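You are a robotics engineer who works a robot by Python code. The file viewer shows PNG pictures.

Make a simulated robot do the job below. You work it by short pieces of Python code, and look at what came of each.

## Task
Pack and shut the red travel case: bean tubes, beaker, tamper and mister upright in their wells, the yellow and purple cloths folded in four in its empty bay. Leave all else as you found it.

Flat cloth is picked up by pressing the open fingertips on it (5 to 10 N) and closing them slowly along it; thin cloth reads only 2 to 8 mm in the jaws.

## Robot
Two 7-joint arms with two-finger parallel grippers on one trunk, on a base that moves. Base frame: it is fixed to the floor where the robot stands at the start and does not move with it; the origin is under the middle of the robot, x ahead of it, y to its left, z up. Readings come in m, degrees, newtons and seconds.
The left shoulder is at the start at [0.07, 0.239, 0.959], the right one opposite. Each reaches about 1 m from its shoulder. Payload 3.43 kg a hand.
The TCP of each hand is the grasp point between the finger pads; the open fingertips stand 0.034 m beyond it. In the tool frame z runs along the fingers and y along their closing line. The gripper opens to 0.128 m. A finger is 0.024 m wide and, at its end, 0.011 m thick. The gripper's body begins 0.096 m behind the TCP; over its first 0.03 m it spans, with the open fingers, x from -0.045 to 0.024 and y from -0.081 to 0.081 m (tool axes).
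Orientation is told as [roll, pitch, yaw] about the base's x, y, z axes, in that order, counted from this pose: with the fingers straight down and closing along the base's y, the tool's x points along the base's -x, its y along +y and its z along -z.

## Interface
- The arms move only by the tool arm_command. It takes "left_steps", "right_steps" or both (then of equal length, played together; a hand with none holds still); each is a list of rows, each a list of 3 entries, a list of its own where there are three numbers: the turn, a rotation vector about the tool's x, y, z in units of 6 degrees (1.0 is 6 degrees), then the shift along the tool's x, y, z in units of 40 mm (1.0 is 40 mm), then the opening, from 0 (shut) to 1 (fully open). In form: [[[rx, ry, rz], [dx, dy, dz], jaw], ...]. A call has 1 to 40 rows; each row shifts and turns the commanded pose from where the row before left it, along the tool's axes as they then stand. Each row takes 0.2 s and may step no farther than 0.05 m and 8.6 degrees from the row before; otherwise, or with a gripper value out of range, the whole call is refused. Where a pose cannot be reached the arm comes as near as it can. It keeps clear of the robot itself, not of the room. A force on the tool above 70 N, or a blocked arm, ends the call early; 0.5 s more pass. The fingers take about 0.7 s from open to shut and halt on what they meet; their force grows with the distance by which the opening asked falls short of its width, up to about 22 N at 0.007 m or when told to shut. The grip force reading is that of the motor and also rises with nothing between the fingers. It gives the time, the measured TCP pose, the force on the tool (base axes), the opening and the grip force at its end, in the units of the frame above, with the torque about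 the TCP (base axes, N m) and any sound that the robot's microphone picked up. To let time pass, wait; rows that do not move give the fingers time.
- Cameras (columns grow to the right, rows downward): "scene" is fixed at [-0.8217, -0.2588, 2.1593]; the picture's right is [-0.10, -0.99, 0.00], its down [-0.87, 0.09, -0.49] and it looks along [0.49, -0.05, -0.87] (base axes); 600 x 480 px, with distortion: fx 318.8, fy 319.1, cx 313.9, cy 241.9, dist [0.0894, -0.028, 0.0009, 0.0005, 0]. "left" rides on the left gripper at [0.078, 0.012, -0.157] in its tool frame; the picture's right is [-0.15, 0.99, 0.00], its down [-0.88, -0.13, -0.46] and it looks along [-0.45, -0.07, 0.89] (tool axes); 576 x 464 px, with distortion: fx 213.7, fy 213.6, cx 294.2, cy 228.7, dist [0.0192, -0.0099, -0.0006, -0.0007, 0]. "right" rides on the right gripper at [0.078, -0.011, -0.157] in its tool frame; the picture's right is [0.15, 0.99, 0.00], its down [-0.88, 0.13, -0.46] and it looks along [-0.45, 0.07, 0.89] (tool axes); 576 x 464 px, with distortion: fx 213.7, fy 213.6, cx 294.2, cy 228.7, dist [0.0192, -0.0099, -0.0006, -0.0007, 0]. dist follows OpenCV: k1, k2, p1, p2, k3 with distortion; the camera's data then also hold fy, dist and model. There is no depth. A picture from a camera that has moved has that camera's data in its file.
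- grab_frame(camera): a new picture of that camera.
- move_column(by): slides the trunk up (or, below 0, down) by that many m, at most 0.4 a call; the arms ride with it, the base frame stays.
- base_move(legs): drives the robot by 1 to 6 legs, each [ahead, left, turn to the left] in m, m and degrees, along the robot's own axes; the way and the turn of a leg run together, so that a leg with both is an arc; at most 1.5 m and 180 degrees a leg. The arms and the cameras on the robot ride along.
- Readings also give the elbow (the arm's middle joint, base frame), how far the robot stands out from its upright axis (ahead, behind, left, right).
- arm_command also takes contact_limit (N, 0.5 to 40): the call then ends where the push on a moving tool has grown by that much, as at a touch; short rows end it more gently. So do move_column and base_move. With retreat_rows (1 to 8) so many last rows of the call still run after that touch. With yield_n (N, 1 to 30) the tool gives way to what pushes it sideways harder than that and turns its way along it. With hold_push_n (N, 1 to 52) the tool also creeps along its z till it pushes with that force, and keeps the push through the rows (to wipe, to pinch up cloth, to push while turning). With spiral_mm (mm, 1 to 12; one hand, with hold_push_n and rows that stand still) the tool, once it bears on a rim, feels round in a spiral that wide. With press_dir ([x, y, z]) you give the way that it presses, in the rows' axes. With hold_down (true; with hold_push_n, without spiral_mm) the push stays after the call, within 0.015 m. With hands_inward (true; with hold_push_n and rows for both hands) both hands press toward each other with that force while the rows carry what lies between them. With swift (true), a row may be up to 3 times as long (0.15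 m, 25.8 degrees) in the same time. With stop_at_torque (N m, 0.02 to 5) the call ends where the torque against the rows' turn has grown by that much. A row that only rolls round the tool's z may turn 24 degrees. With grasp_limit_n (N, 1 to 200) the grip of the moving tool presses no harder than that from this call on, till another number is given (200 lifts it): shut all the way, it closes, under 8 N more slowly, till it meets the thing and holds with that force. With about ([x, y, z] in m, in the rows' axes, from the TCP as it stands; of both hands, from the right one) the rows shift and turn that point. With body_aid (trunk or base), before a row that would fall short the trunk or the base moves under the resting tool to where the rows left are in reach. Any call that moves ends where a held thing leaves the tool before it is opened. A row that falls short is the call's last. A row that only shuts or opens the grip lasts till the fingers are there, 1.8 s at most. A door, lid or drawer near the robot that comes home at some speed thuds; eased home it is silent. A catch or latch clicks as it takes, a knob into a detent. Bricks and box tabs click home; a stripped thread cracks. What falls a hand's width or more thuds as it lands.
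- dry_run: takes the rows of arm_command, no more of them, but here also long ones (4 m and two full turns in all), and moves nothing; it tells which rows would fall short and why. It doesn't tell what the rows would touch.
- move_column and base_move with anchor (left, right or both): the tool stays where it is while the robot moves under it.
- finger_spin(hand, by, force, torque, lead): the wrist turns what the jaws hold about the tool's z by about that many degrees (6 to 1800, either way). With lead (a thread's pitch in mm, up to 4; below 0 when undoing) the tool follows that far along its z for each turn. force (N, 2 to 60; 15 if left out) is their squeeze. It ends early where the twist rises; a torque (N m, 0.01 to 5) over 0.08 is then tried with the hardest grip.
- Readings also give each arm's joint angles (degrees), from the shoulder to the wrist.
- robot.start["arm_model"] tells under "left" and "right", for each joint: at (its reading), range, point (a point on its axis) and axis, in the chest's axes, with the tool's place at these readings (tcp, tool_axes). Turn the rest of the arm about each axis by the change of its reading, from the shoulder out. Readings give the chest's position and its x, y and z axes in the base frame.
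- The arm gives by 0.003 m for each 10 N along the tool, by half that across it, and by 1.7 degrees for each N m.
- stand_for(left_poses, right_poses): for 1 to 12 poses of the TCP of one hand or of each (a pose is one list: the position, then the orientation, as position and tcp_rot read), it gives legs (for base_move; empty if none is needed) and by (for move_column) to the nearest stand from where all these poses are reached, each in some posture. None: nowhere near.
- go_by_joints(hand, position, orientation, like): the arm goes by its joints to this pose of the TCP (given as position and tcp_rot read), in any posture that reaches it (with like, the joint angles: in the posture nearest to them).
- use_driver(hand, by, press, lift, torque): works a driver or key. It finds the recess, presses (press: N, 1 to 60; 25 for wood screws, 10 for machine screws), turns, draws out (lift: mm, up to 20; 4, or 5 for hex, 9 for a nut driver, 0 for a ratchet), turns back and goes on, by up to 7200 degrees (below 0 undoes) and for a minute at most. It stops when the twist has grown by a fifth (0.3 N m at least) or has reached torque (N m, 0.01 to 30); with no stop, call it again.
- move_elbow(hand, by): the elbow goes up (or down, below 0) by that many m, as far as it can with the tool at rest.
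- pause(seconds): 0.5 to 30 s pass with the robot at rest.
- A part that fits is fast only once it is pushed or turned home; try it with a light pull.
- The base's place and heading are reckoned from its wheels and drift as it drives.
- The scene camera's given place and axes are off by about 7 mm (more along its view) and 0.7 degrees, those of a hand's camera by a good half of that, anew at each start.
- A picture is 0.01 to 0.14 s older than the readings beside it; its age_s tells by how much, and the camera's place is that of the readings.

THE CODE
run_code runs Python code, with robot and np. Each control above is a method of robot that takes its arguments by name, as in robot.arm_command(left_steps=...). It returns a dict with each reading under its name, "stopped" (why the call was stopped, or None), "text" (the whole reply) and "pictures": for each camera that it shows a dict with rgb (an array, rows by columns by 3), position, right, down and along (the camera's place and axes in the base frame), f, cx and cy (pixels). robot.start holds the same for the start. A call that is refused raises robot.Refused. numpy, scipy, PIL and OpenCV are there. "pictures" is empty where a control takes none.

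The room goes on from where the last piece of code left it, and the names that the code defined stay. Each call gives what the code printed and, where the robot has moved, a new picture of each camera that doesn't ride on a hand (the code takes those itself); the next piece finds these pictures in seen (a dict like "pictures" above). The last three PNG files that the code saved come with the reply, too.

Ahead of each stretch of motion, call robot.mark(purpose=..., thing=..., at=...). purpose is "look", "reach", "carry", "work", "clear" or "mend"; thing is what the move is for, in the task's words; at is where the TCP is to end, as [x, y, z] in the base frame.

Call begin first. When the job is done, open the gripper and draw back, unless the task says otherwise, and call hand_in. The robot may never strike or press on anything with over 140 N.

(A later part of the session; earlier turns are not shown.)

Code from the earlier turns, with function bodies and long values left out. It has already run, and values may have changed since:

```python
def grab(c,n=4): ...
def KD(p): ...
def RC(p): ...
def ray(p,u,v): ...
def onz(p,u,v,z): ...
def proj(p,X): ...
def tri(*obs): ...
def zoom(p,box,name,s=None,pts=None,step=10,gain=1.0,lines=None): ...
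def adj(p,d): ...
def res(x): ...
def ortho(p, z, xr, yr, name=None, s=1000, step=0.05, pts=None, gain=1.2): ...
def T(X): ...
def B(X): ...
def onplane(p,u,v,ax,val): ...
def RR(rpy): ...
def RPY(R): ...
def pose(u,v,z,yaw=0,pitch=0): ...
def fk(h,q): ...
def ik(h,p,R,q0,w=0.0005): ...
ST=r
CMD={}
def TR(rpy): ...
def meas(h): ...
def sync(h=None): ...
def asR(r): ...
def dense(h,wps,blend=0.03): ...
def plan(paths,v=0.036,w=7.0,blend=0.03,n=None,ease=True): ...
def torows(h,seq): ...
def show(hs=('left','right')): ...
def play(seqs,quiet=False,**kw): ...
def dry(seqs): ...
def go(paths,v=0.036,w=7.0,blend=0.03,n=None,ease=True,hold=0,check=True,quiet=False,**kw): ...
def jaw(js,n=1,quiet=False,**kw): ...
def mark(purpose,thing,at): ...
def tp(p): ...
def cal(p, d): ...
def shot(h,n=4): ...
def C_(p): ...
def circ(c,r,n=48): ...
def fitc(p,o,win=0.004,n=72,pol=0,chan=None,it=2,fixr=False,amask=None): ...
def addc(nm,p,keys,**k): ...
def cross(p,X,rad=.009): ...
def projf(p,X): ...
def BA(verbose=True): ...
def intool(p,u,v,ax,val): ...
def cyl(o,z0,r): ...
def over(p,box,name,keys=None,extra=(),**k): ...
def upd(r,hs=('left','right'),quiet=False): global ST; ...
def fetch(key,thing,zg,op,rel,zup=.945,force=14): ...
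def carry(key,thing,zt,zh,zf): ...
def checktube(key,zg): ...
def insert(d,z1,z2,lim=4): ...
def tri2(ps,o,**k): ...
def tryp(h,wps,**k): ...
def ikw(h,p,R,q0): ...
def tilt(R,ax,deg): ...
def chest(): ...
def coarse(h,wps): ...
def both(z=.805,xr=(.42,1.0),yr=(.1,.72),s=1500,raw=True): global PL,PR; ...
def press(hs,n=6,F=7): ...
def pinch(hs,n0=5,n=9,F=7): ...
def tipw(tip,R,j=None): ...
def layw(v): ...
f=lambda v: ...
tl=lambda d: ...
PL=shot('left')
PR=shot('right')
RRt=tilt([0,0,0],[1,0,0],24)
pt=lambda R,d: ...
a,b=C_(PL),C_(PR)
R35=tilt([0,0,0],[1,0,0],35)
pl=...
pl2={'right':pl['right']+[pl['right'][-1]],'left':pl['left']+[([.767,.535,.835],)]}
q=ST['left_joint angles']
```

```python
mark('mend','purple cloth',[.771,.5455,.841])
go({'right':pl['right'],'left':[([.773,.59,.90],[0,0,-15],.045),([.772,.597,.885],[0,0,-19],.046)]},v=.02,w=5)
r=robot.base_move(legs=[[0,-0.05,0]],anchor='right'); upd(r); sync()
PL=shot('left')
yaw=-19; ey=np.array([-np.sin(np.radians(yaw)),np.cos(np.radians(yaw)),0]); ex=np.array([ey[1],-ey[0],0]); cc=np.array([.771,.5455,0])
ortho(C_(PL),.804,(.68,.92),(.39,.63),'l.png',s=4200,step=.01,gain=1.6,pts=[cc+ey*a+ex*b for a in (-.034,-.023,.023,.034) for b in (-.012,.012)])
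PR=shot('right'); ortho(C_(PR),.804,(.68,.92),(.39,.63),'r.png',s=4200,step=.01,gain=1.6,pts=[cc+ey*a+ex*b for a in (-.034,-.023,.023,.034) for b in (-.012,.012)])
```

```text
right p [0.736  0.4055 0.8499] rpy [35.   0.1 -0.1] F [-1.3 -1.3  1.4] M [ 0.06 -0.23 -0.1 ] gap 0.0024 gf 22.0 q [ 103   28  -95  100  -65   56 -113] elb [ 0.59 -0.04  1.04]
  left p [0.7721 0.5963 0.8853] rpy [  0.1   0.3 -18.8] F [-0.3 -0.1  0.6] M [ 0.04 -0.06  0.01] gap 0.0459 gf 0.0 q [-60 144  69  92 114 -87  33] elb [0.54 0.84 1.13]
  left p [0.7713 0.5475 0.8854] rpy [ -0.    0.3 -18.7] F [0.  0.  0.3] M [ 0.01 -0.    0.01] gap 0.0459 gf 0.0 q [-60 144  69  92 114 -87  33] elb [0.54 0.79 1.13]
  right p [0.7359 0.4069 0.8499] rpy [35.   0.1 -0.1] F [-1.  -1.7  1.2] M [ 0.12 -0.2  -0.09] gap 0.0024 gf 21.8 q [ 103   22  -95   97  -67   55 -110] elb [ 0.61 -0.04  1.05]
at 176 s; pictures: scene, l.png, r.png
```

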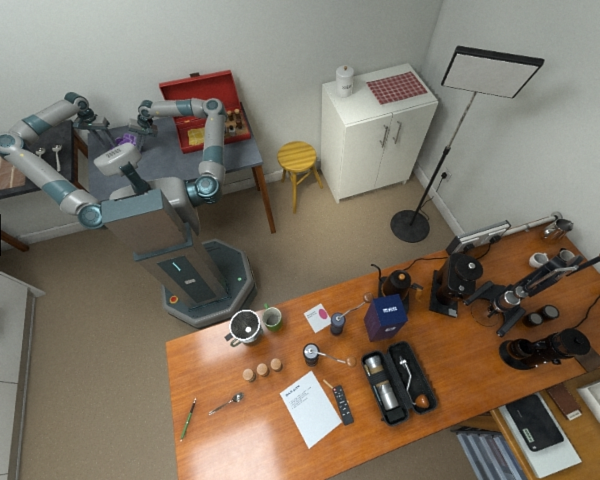

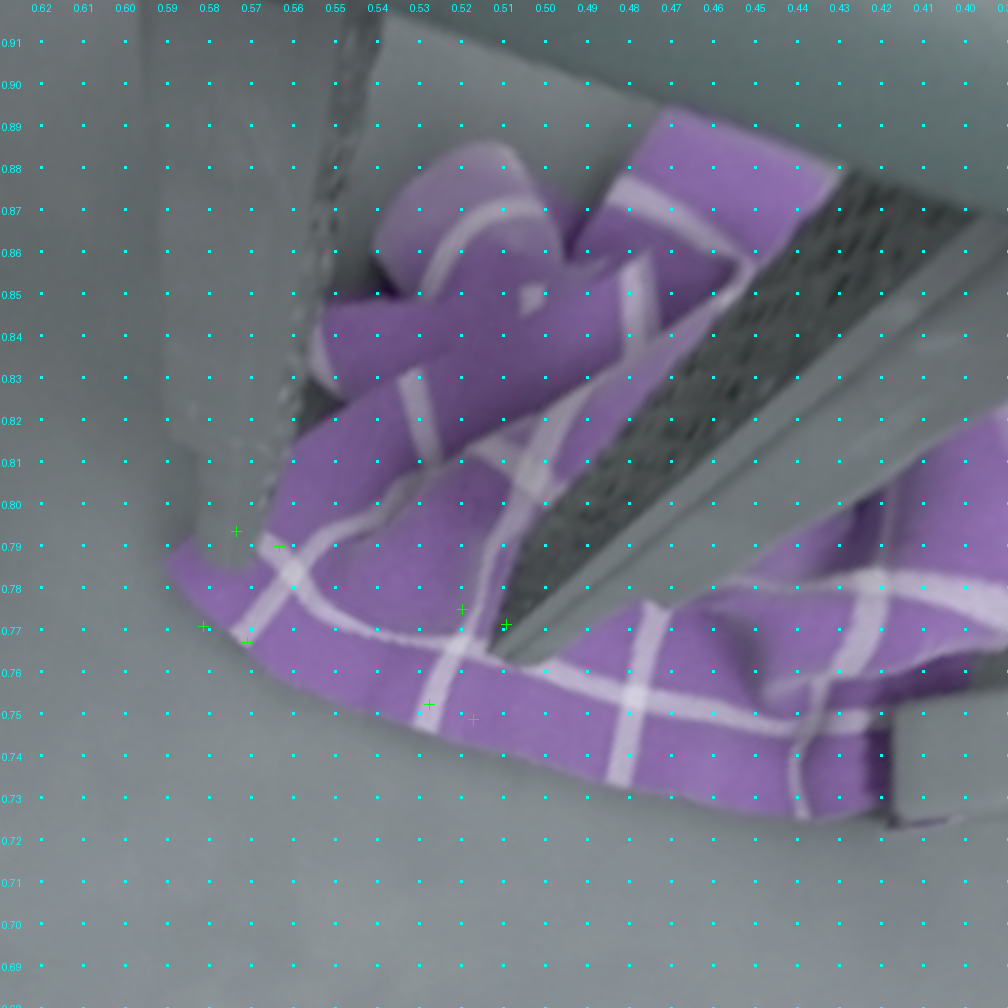

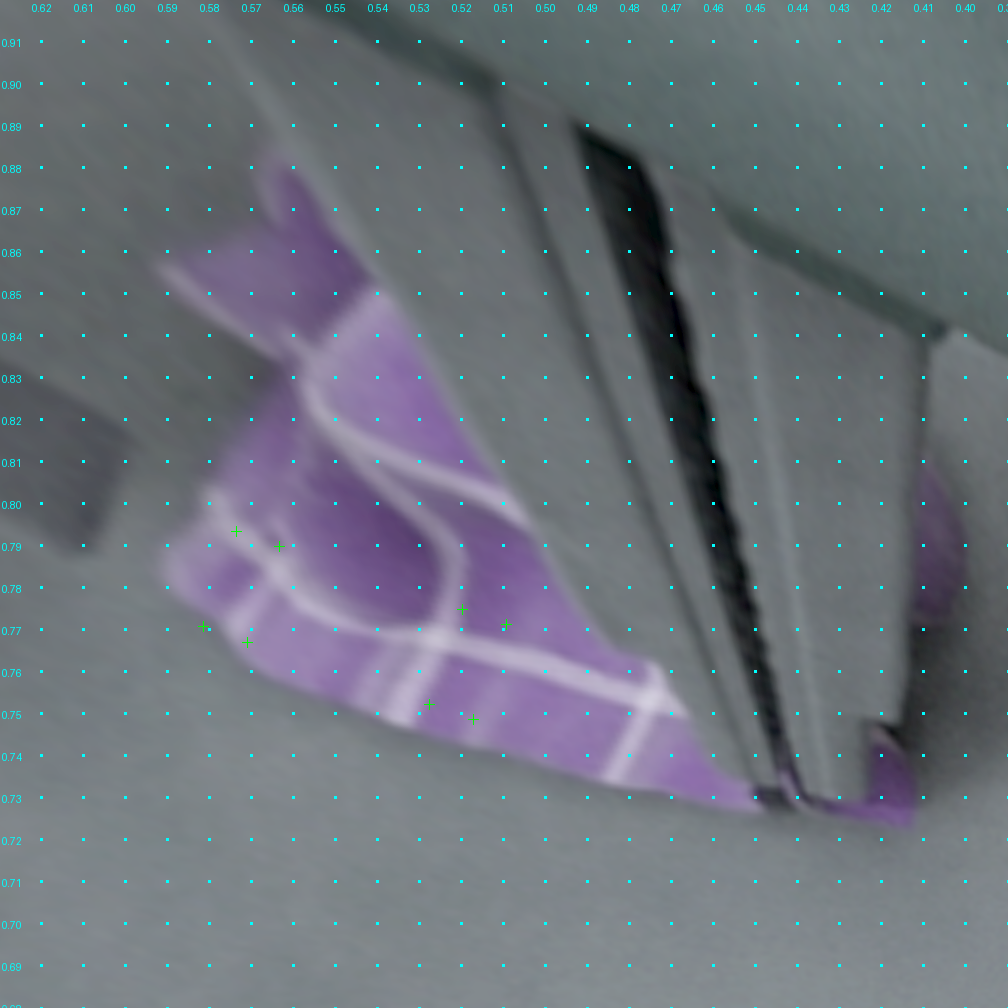

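```python
yaw=-21; ey=np.array([-np.sin(np.radians(yaw)),np.cos(np.radians(yaw)),0])
go({'left':[([.7738,.548,.862],[0,0,yaw],.046),([.7738,.548,.841],)]},v=.02,blend=.005)
mark('work','purple cloth',[.768,.533,.835])
p,R=CMD['left']; n=8
seq=[(p,R,.046)]*6+[(p-ey*.016*min(1,(i+1)/n),R,.046*max(0,1-(i+1)/n)) for i in range(n+2)]
print(dry({'left':seq}))
play({'left':seq},hold_push_n=8)
PL=shot('left'); zoom(PL,(150,150,400,310),'l.png',gain=1.6)
PR=shot('right'); zoom(PR,(270,150,460,310),'r.png',gain=1.6)
```

```text
left p [0.774  0.5479 0.8408] rpy [ -0.   -0.1 -20.8] F [-0.5  0.   0.5] M [-0.  -0.1  0. ] gap 0.0459 gf 0.1 q [-61 144  64  95 112 -80  31] elb [0.54 0.79 1.12]
every row is in reach
  left p [0.7682 0.5336 0.8356] rpy [  0.3  -0.2 -20.8] F [0.8 2.1 8. ] M [0.02 0.08 0.  ] gap 0.0024 gf 22.3 q [-61 146  64  96 112 -79  34] elb [0.54 0.79 1.12]
at 181 s; pictures: scene, l.png, r.png
```

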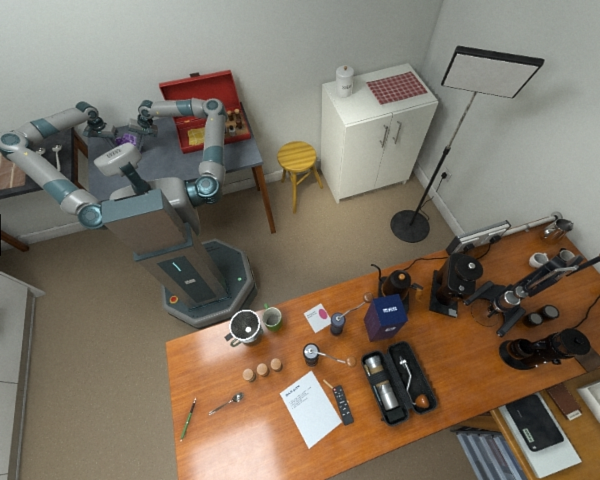

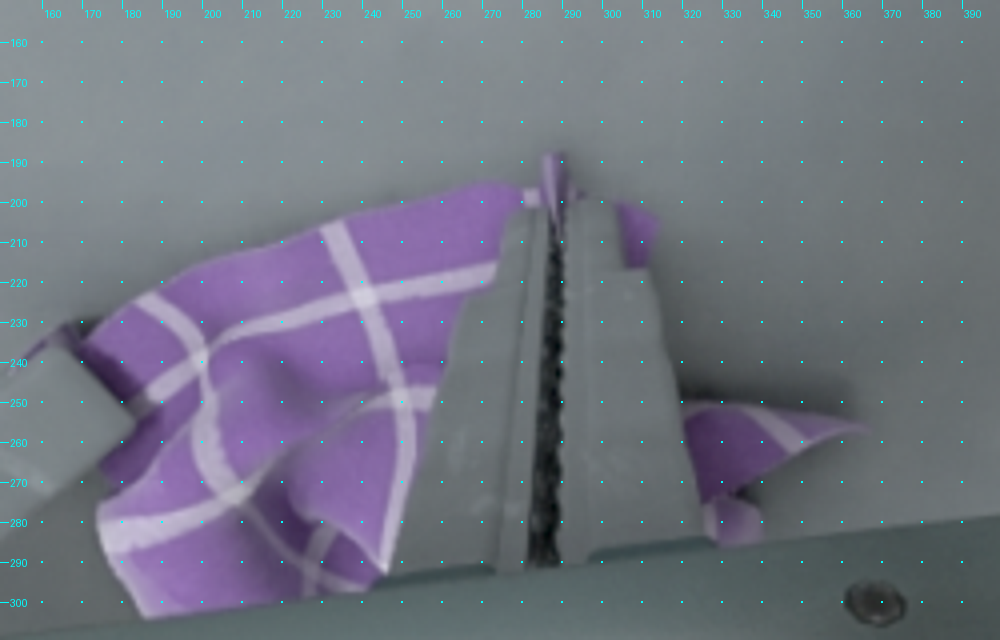

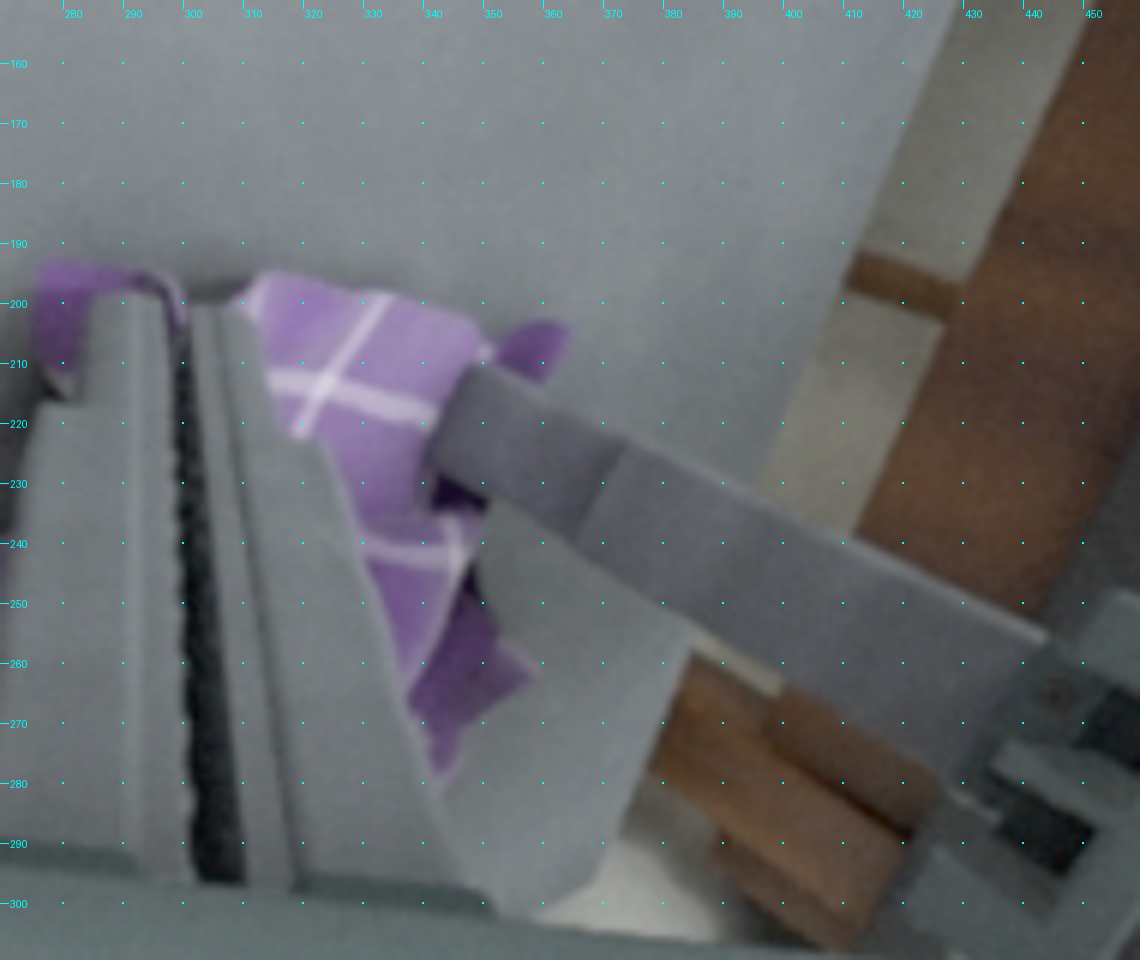

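```python
RL=tilt([0,0,0],[1,0,0],-14); RRt=tilt([0,0,0],[1,0,0],27); uu,pp=.79,20
up={'left':[tipw([.768,.535,.84],tilt([0,0,-17],[1,0,0],-4)),tipw([.775,.54,.95],pt(tilt([0,0,-7],[1,0,0],-10),pp*.5)),tipw([uu,.542,1.085],pt(RL,pp))],
    'right':[tipw([.742,.423,.845],tilt([0,0,0],[1,0,0],33)),tipw([.765,.424,.95],pt(tilt([0,0,0],[1,0,0],30),pp*.5)),tipw([uu,.425,1.085],pt(RRt,pp))]}
mark('work','purple cloth',up['left'][-1][0])
go(up,v=.025,w=6); sync()
both(); zoom(PL,(130,20,420,310),'l.png',gain=1.6); zoom(PR,(170,20,460,310),'r.png',gain=1.6)
S=grab('scene',6); zoom(S,(70,70,190,180),'s.png',gain=1.5)
```

```text
left p [0.7796 0.5508 1.1124] rpy [-14.3 -19.9  -0.2] F [ 0.3 -0.1 -0.3] M [-0.01  0.01 -0.02] gap 0.0024 gf 21.9 q [-42 141  72  84 122 -83  42] elb [0.46 0.81 1.21]
  right p [0.78   0.4101 1.1133] rpy [ 26.9 -19.8  -0. ] F [-0.7  0.1 -0.3] M [ 0.02 -0.13 -0.08] gap 0.0024 gf 21.8 q [ 125   14  -88   76  -65   74 -118] elb [0.55 0.02 1.2 ]
at 186 s; pictures: scene, l.png, r.png, s.png
```

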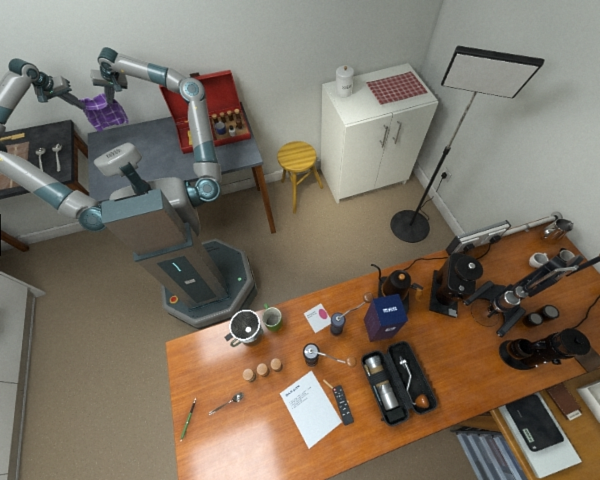

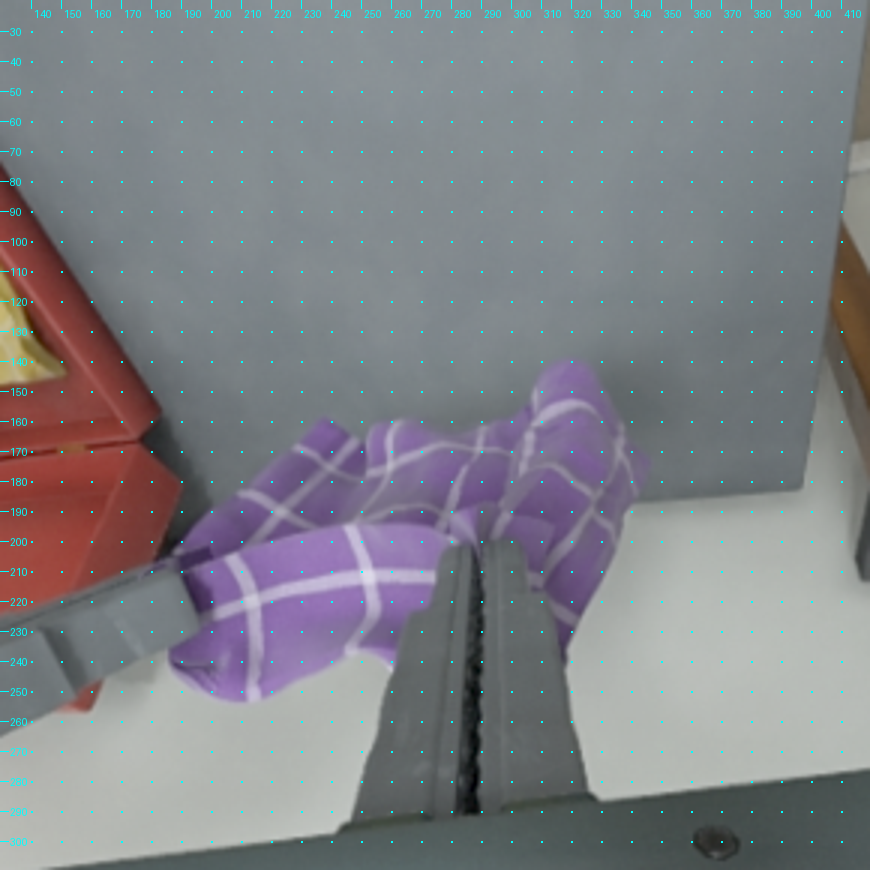

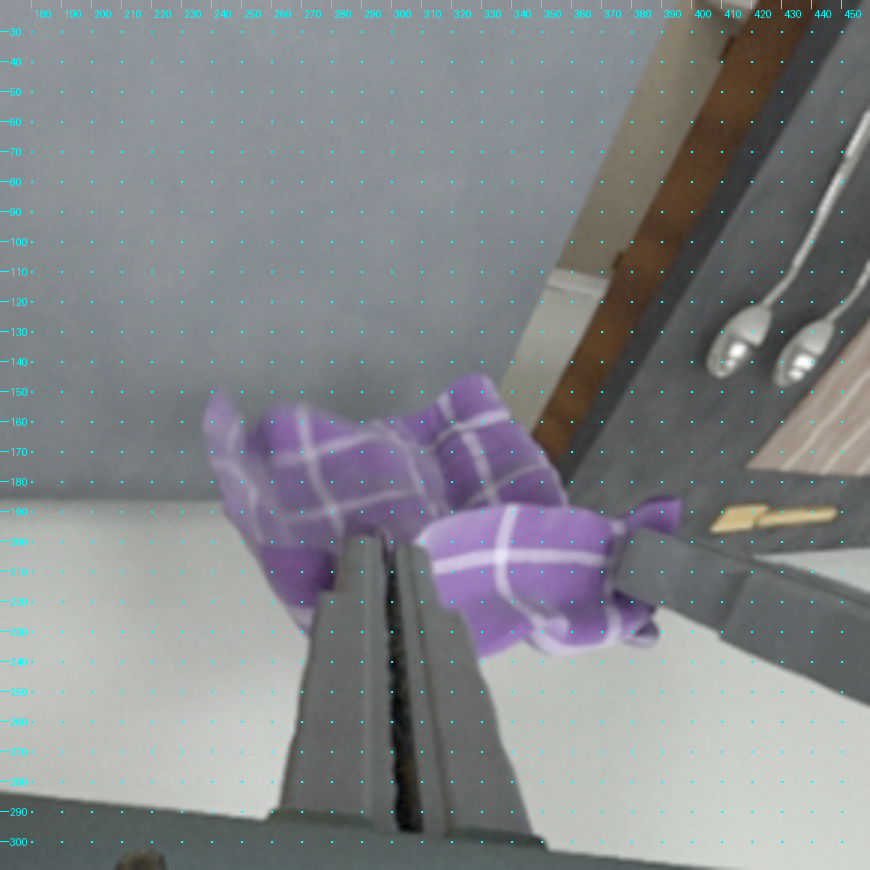

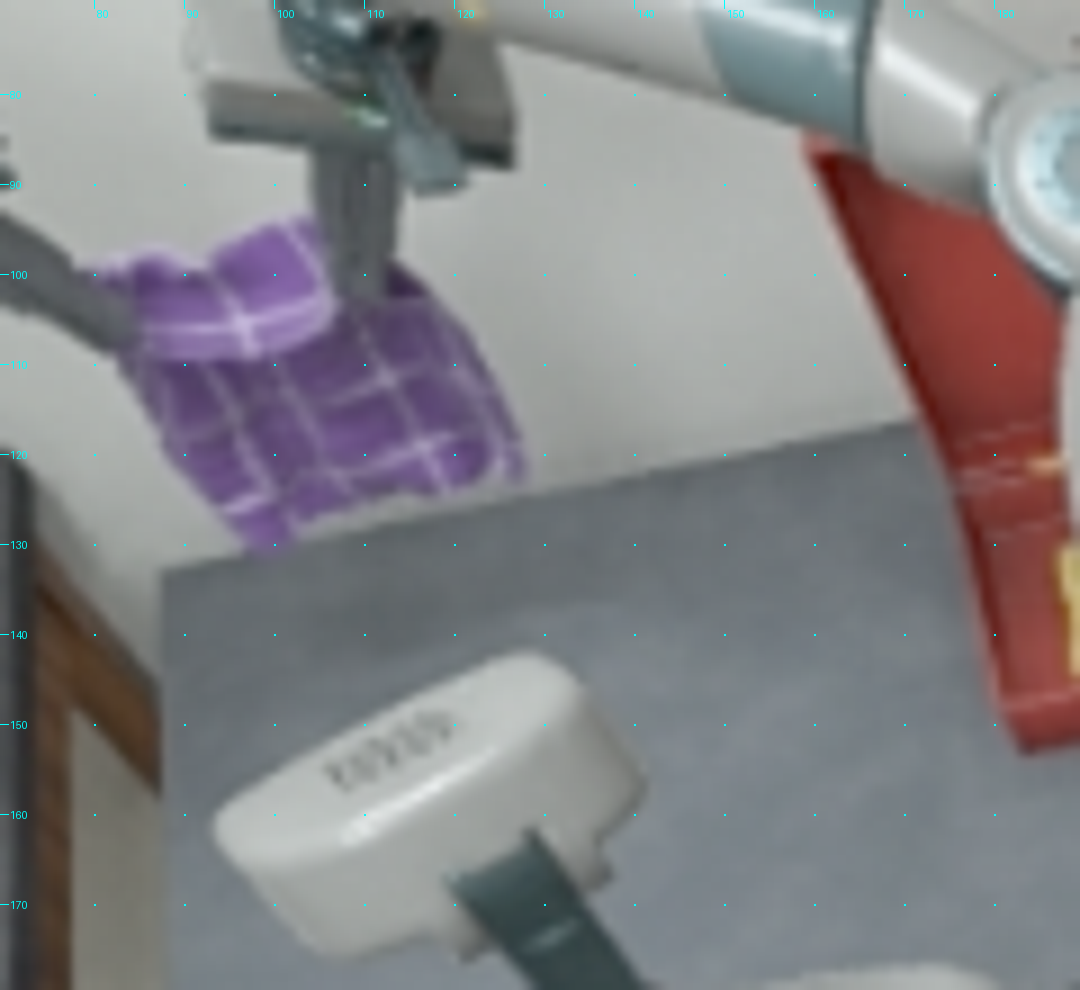

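```python
dn={h:[tipw([.785,v,1.04],pt(R,20)),tipw([.75,v,.995],pt(R,18)),tipw([.655,v,.915],pt(R,12)),tipw([.575,v,.835],pt(R,4)),tipw([.515,v,.818],R)] for h,v,R in [('left',.5425,RL),('right',.4245,RRt)]}
mark('work','purple cloth',dn['left'][-1][0])
go(dn,v=.022,w=5)
both(); 
ortho(C_(PL),.804,(.44,.82),(.30,.68),'l.png',s=2600,step=.02,gain=1.6)
ortho(C_(PR),.804,(.44,.82),(.30,.68),'r.png',s=2600,step=.02,gain=1.6)
```

```text
left p [0.5144 0.551  0.851 ] rpy [-13.8   0.2   0.2] F [ 0.1 -0.1  0.4] M [ 0.08 -0.02 -0.03] gap 0.0024 gf 22.4 q [-46 120  64 141 117 -69  75] elb [0.4  0.92 1.12]
  right p [0.5153 0.4091 0.8483] rpy [27.1 -0.2 -0.1] F [-0.4 -0.3  0.6] M [ 0.03 -0.09  0.  ] gap 0.0024 gf 22.3 q [117  19 -99 132 -81  48 -67] elb [ 0.58 -0.02  1.14]
at 191 s; pictures: scene, raw.png, l.png, r.png
```

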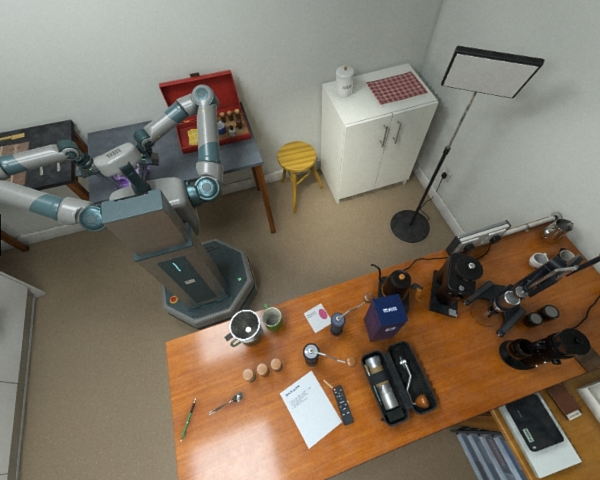

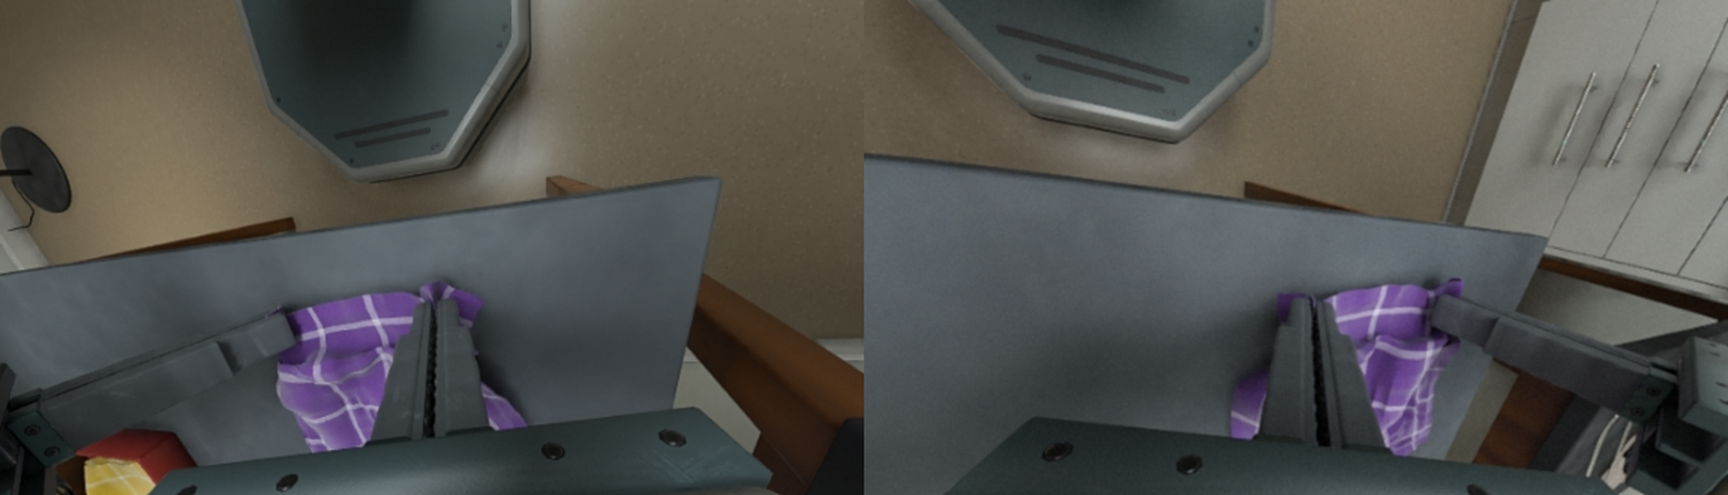

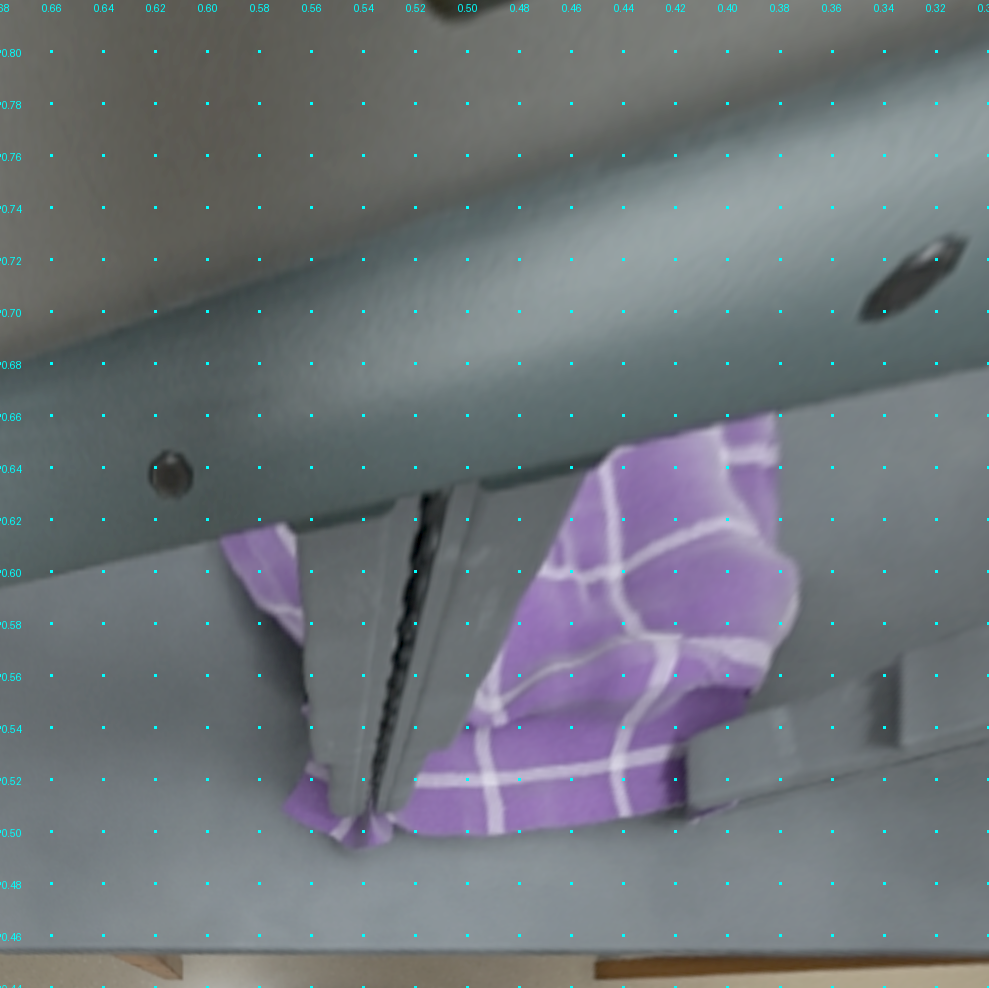

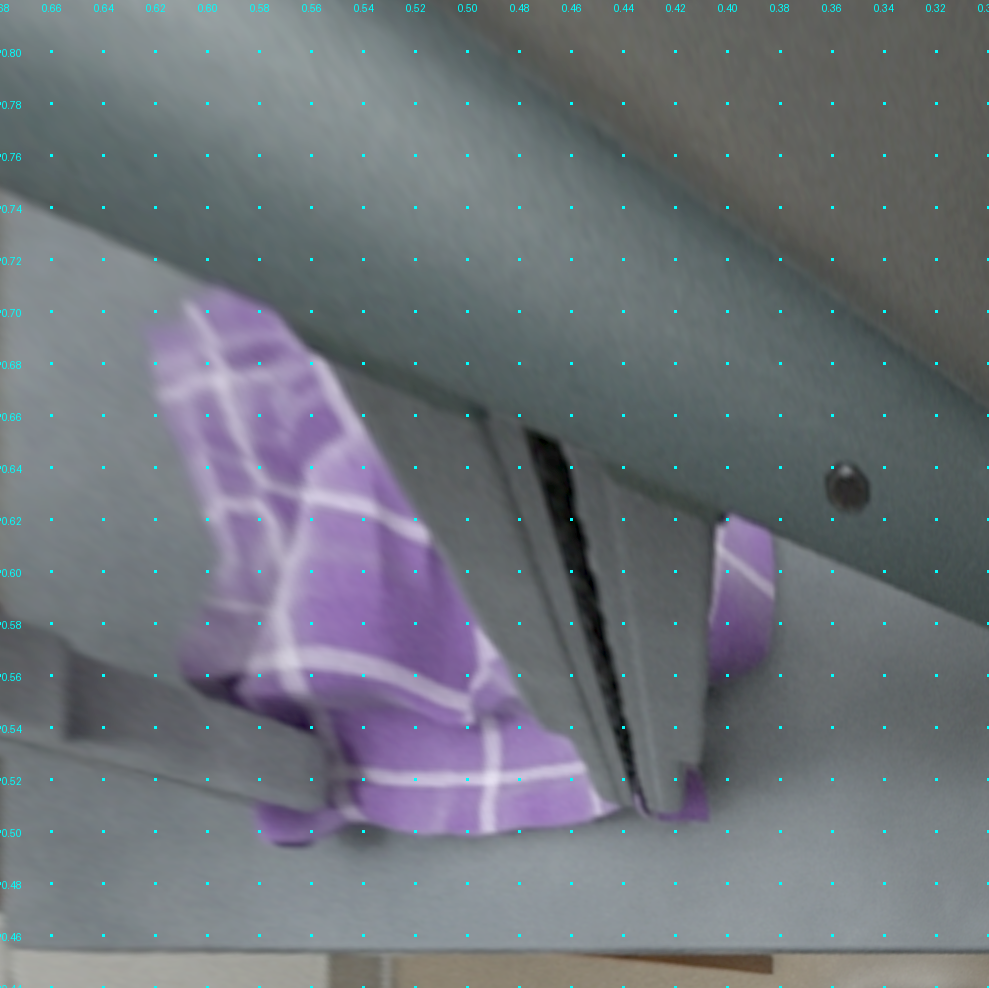

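```python
mark('work','purple cloth',[.512,.585,.84])
go({'left':[tipw([.512,.5425,.8065],RL)],'right':[tipw([.512,.4245,.8085],RRt)]},v=.01,quiet=True)
seqs={}
for h,sg,t,d in [('left',1,14,.034),('right',-1,27,.026)]:
    p,R=CMD[h]; dz=.009*np.sin(np.radians(t))
    s=[(p,R,0)]*4+[(p+[0,0,dz*.5],R,.011),(p+[0,0,dz],R,.02),(p+[0,0,dz],R,.02)]
    s+=[(p+[-.002*(i+1)/6,sg*d*(i+1)/6,dz],R,.02) for i in range(6)]
    seqs[h]=s
print(dry(seqs))
play(seqs,hold_push_n=4)
both(); 
ortho(C_(PL),.804,(.44,.82),(.30,.68),'l.png',s=2600,step=.02,gain=1.6)
ortho(C_(PR),.804,(.44,.82),(.30,.68),'r.png',s=2600,step=.02,gain=1.6)
```

```text
every row is in reach
  left p [0.5095 0.5825 0.8395] rpy [-13.9   0.    0.2] F [-0.3 -1.9  8.4] M [ 0.03 -0.04  0.  ] gap 0.0194 gf 0.2 q [-45 114  61 142 115 -71  70] elb [0.37 0.95 1.09]
  right p [0.5108 0.3869 0.8409] rpy [27.5 -0.3  0. ] F [-1.   2.9 12.5] M [ 0.03 -0.11 -0.07] gap 0.0187 gf 0.0 q [116  22 -99 135 -83  48 -67] elb [ 0.58 -0.04  1.13]
at 195 s; pictures: scene, raw.png, l.png, r.png
```

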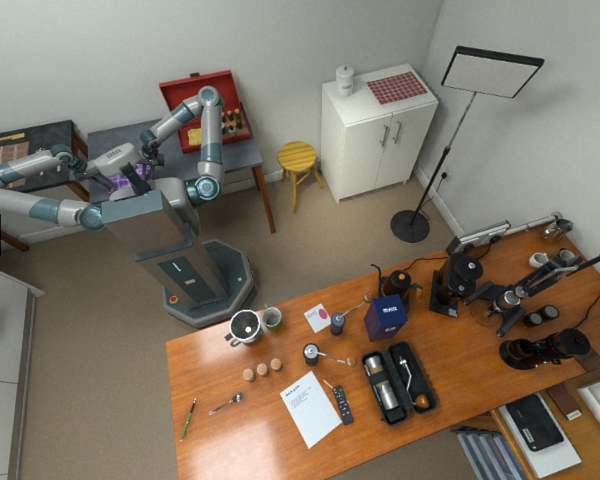

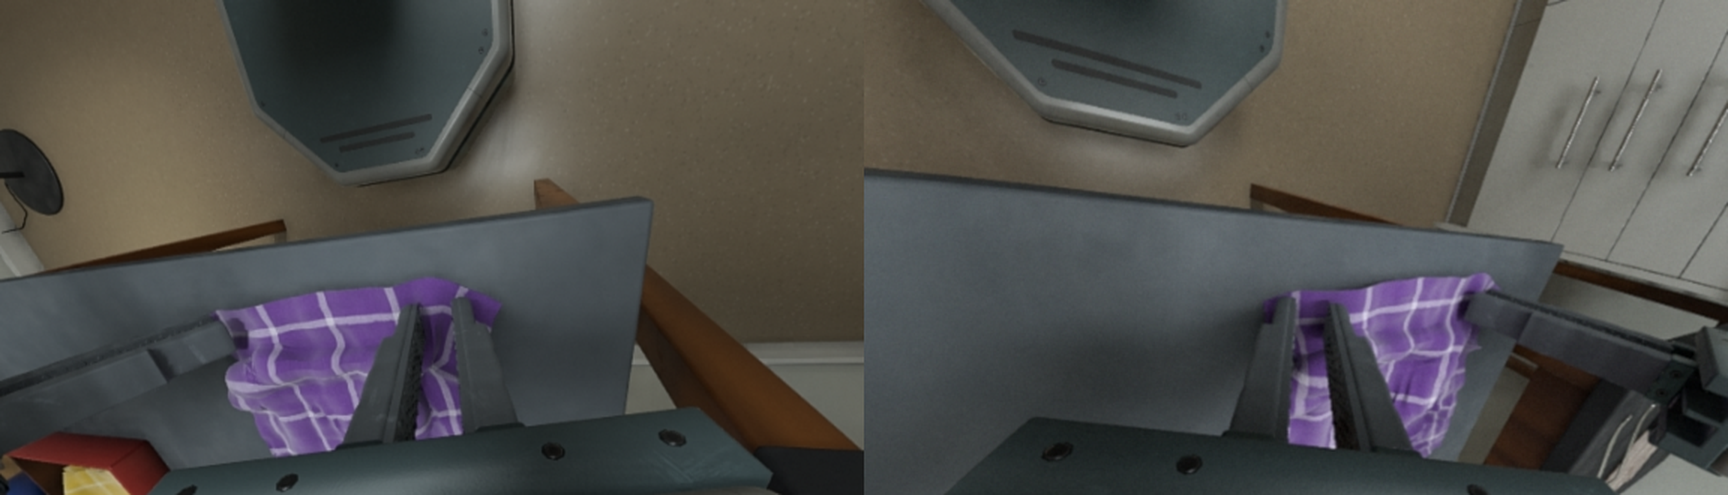

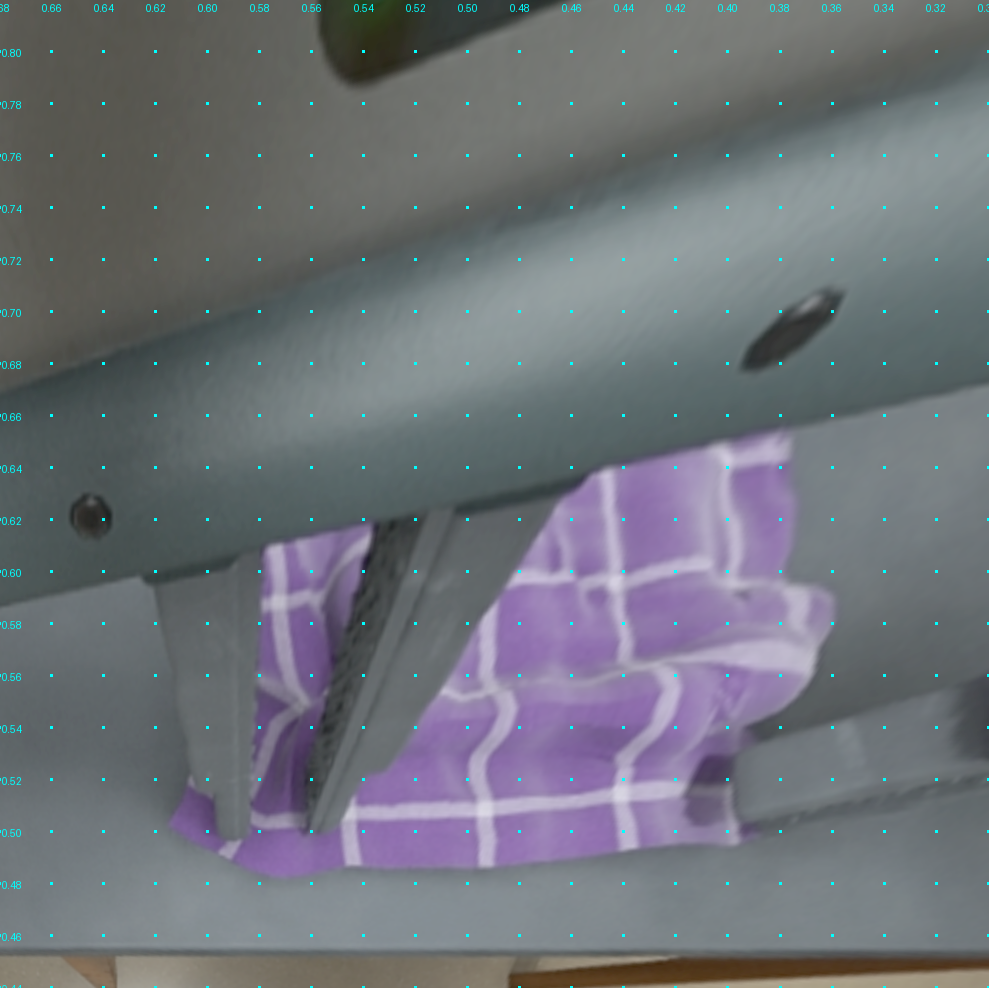

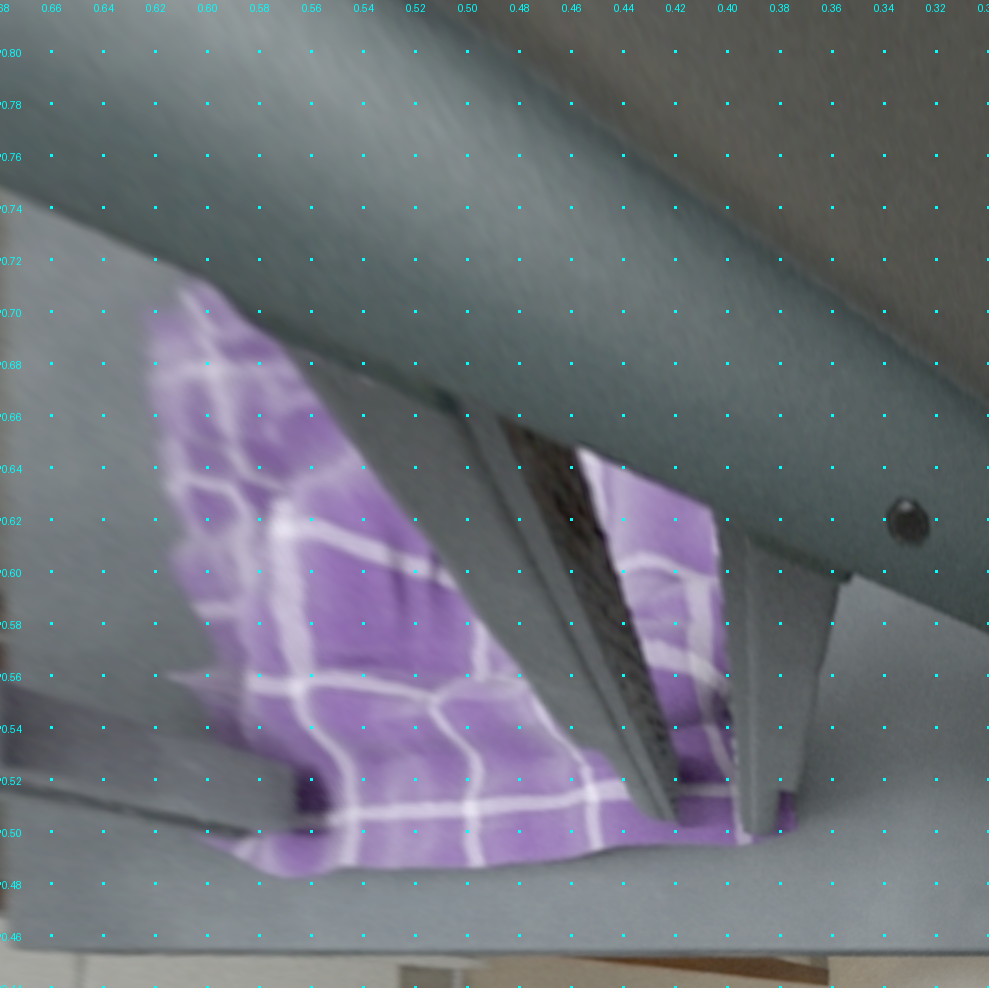

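```python
mark('reach','purple cloth',[.61,.41,.84])
go({'left':[([.512,.585,.885],tilt([0,0,-5],[1,0,0],-11),.022),([.56,.595,.925],[0,0,-45],.04),([.61,.59,.925],[0,0,-90],.05)],
    'right':[([.513,.385,.885],tilt([0,0,-5],[1,0,0],22),.022),([.56,.385,.925],tilt([0,0,-45],[1,0,0],8),.04),([.61,.405,.925],[0,0,-90],.05)]},v=.03,w=8); sync()
both(); 
ortho(C_(PL),.804,(.44,.82),(.30,.68),'l.png',s=2600,step=.02,gain=1.6)
ortho(C_(PR),.804,(.44,.82),(.30,.68),'r.png',s=2600,step=.02,gain=1.6)
```

```text
left p [0.6102 0.5904 0.9214] rpy [ -0.2   0.  -90.1] F [-0.4  0.1  0.2] M [-0.   -0.09 -0.01] gap 0.0496 gf 0.0 q [-47 129  69 120 119 -89 -25] elb [0.44 0.88 1.15]
  right p [0.6107 0.405  0.92  ] rpy [ -0.2  -0.5 -89.9] F [-0.2  0.1 -0.8] M [-0.02 -0.05  0.  ] gap 0.0496 gf 0.0 q [ 136    3 -113  100  -45   70  -12] elb [0.52 0.09 1.26]
OFF right [ 0.0007  0.     -0.005 ]
at 198 s; pictures: scene, raw.png, l.png, r.png
```

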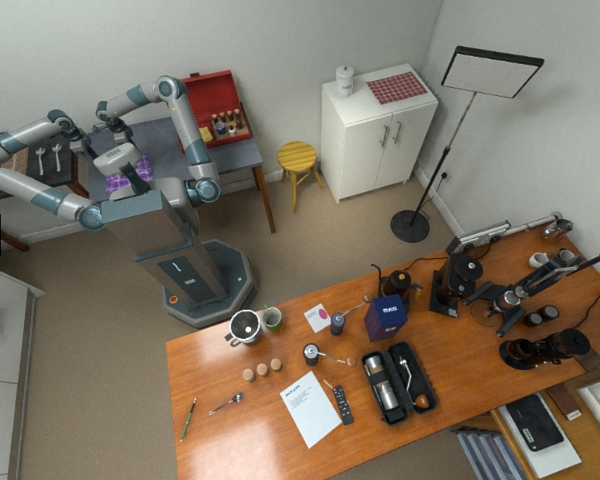

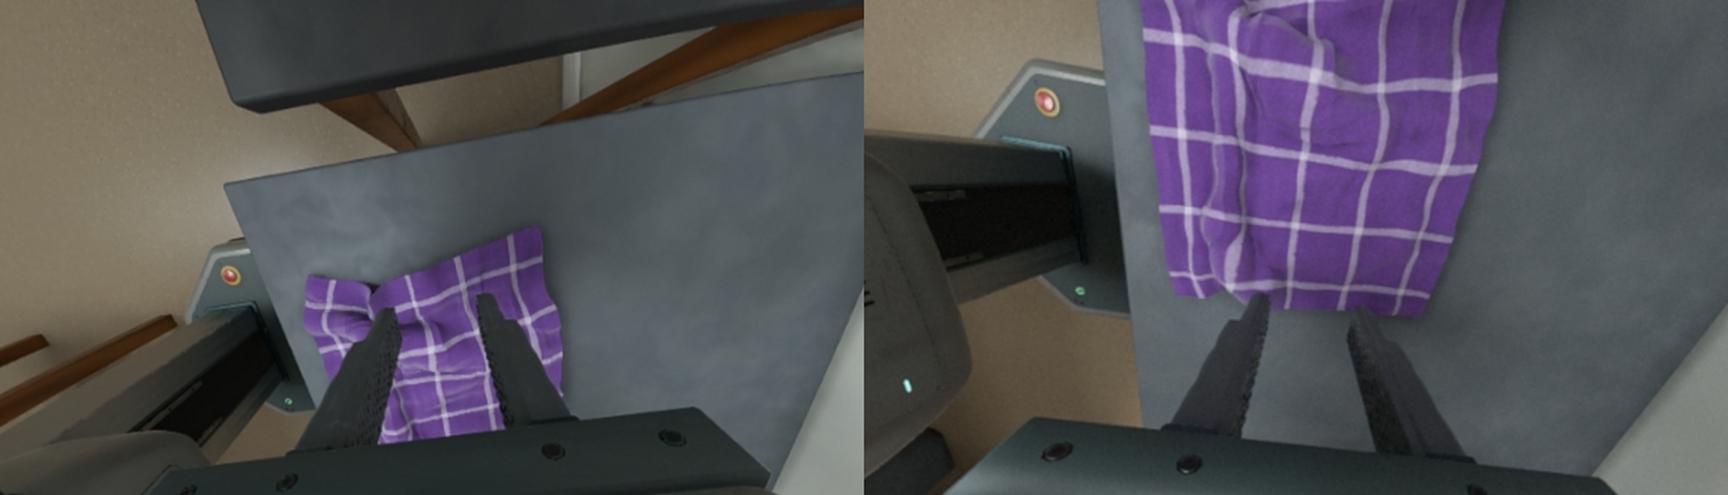

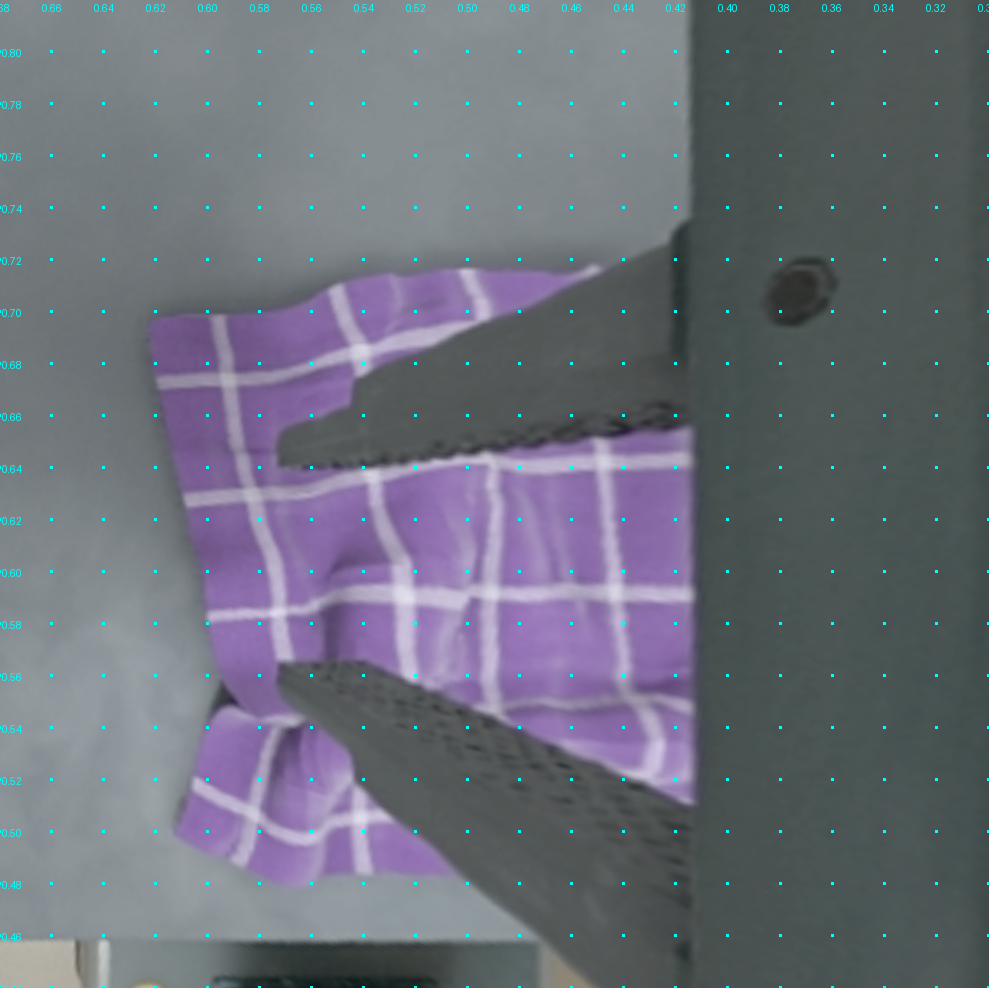

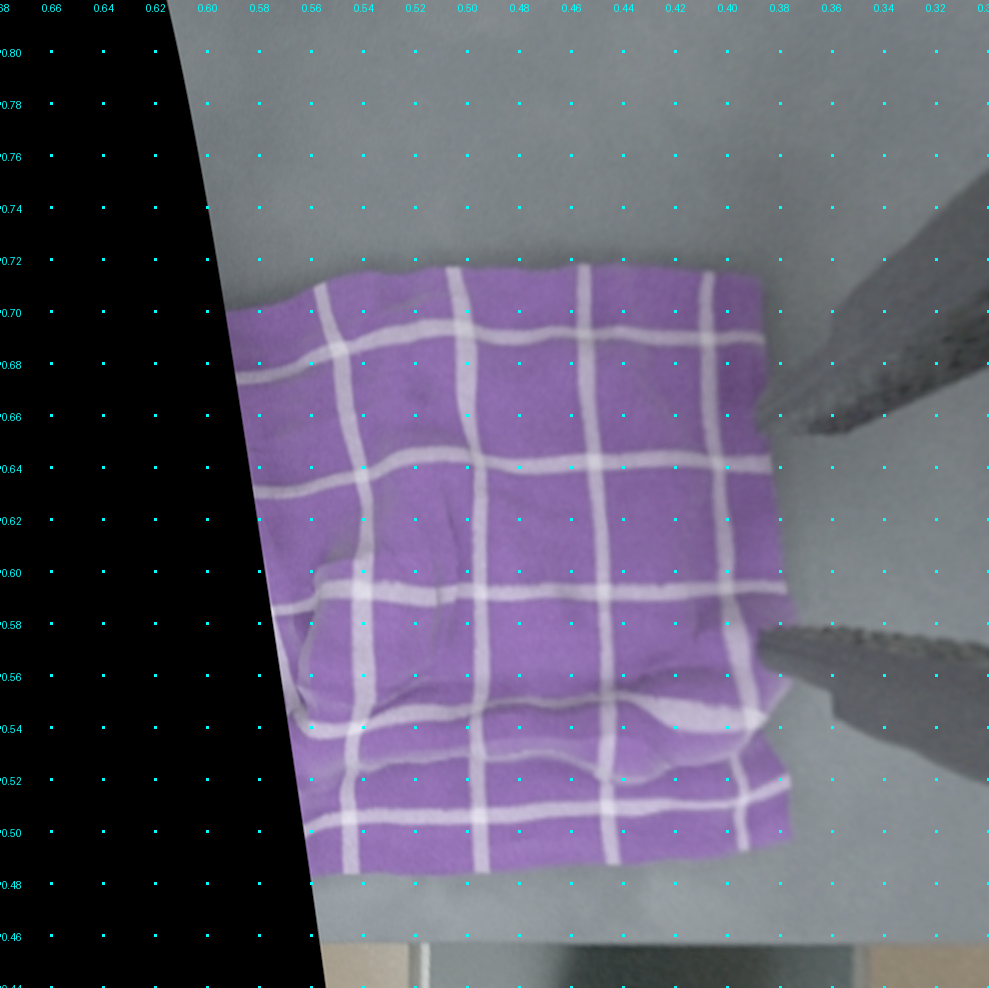

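```python
mark('reach','purple cloth',[.5955,.403,.84])
go({'left':[([.587,.583,.875],[0,0,-90],.046),([.587,.583,.841],)],'right':[([.5955,.403,.875],[0,0,-90],.046),([.5955,.403,.841],)]},v=.025,blend=.01)
mark('work','purple cloth',[.5955,.403,.835])
pinch(['left','right'],n0=6,n=8,F=8)
both(); zoom(PL,(170,130,400,310),'l.png',gain=1.6); zoom(PR,(170,0,440,270),'r.png',gain=1.6)
```

```text
left p [0.5876 0.5831 0.8408] rpy [ -0.2  -0.1 -89.9] F [-0.3  0.2  0.3] M [-0.01 -0.05  0.  ] gap 0.0466 gf 0.1 q [-50 128  62 130 112 -79 -19] elb [0.45 0.89 1.13]
  right p [0.5953 0.4027 0.8415] rpy [ -0.1  -0.1 -89.8] F [-0.4 -0.   0.4] M [ 0.01 -0.08  0.01] gap 0.0466 gf 0.1 q [ 132    1 -117  108  -51   59   -6] elb [0.54 0.11 1.24]
  left p [0.587  0.5828 0.8356] rpy [  0.1   0.  -90. ] F [0.6 0.9 8.7] M [ 0.05 -0.04  0.01] gap 0.0037 gf 21.9 q [-50 128  61 130 111 -78 -19] elb [0.45 0.88 1.13]
  right p [0.5949 0.4032 0.8355] rpy [  0.3  -0.3 -90.3] F [-1.2 -0.3  6.6] M [ 0.01 -0.1   0.  ] gap 0.0061 gf 2.3 q [ 132    1 -118  108  -52   58   -5] elb [0.54 0.11 1.23]
[('left', [-0.09, 0.7, 7.43]), ('right', [-0.65, -0.47, 7.52])]
at 209 s; pictures: scene, raw.png, l.png, r.png
```

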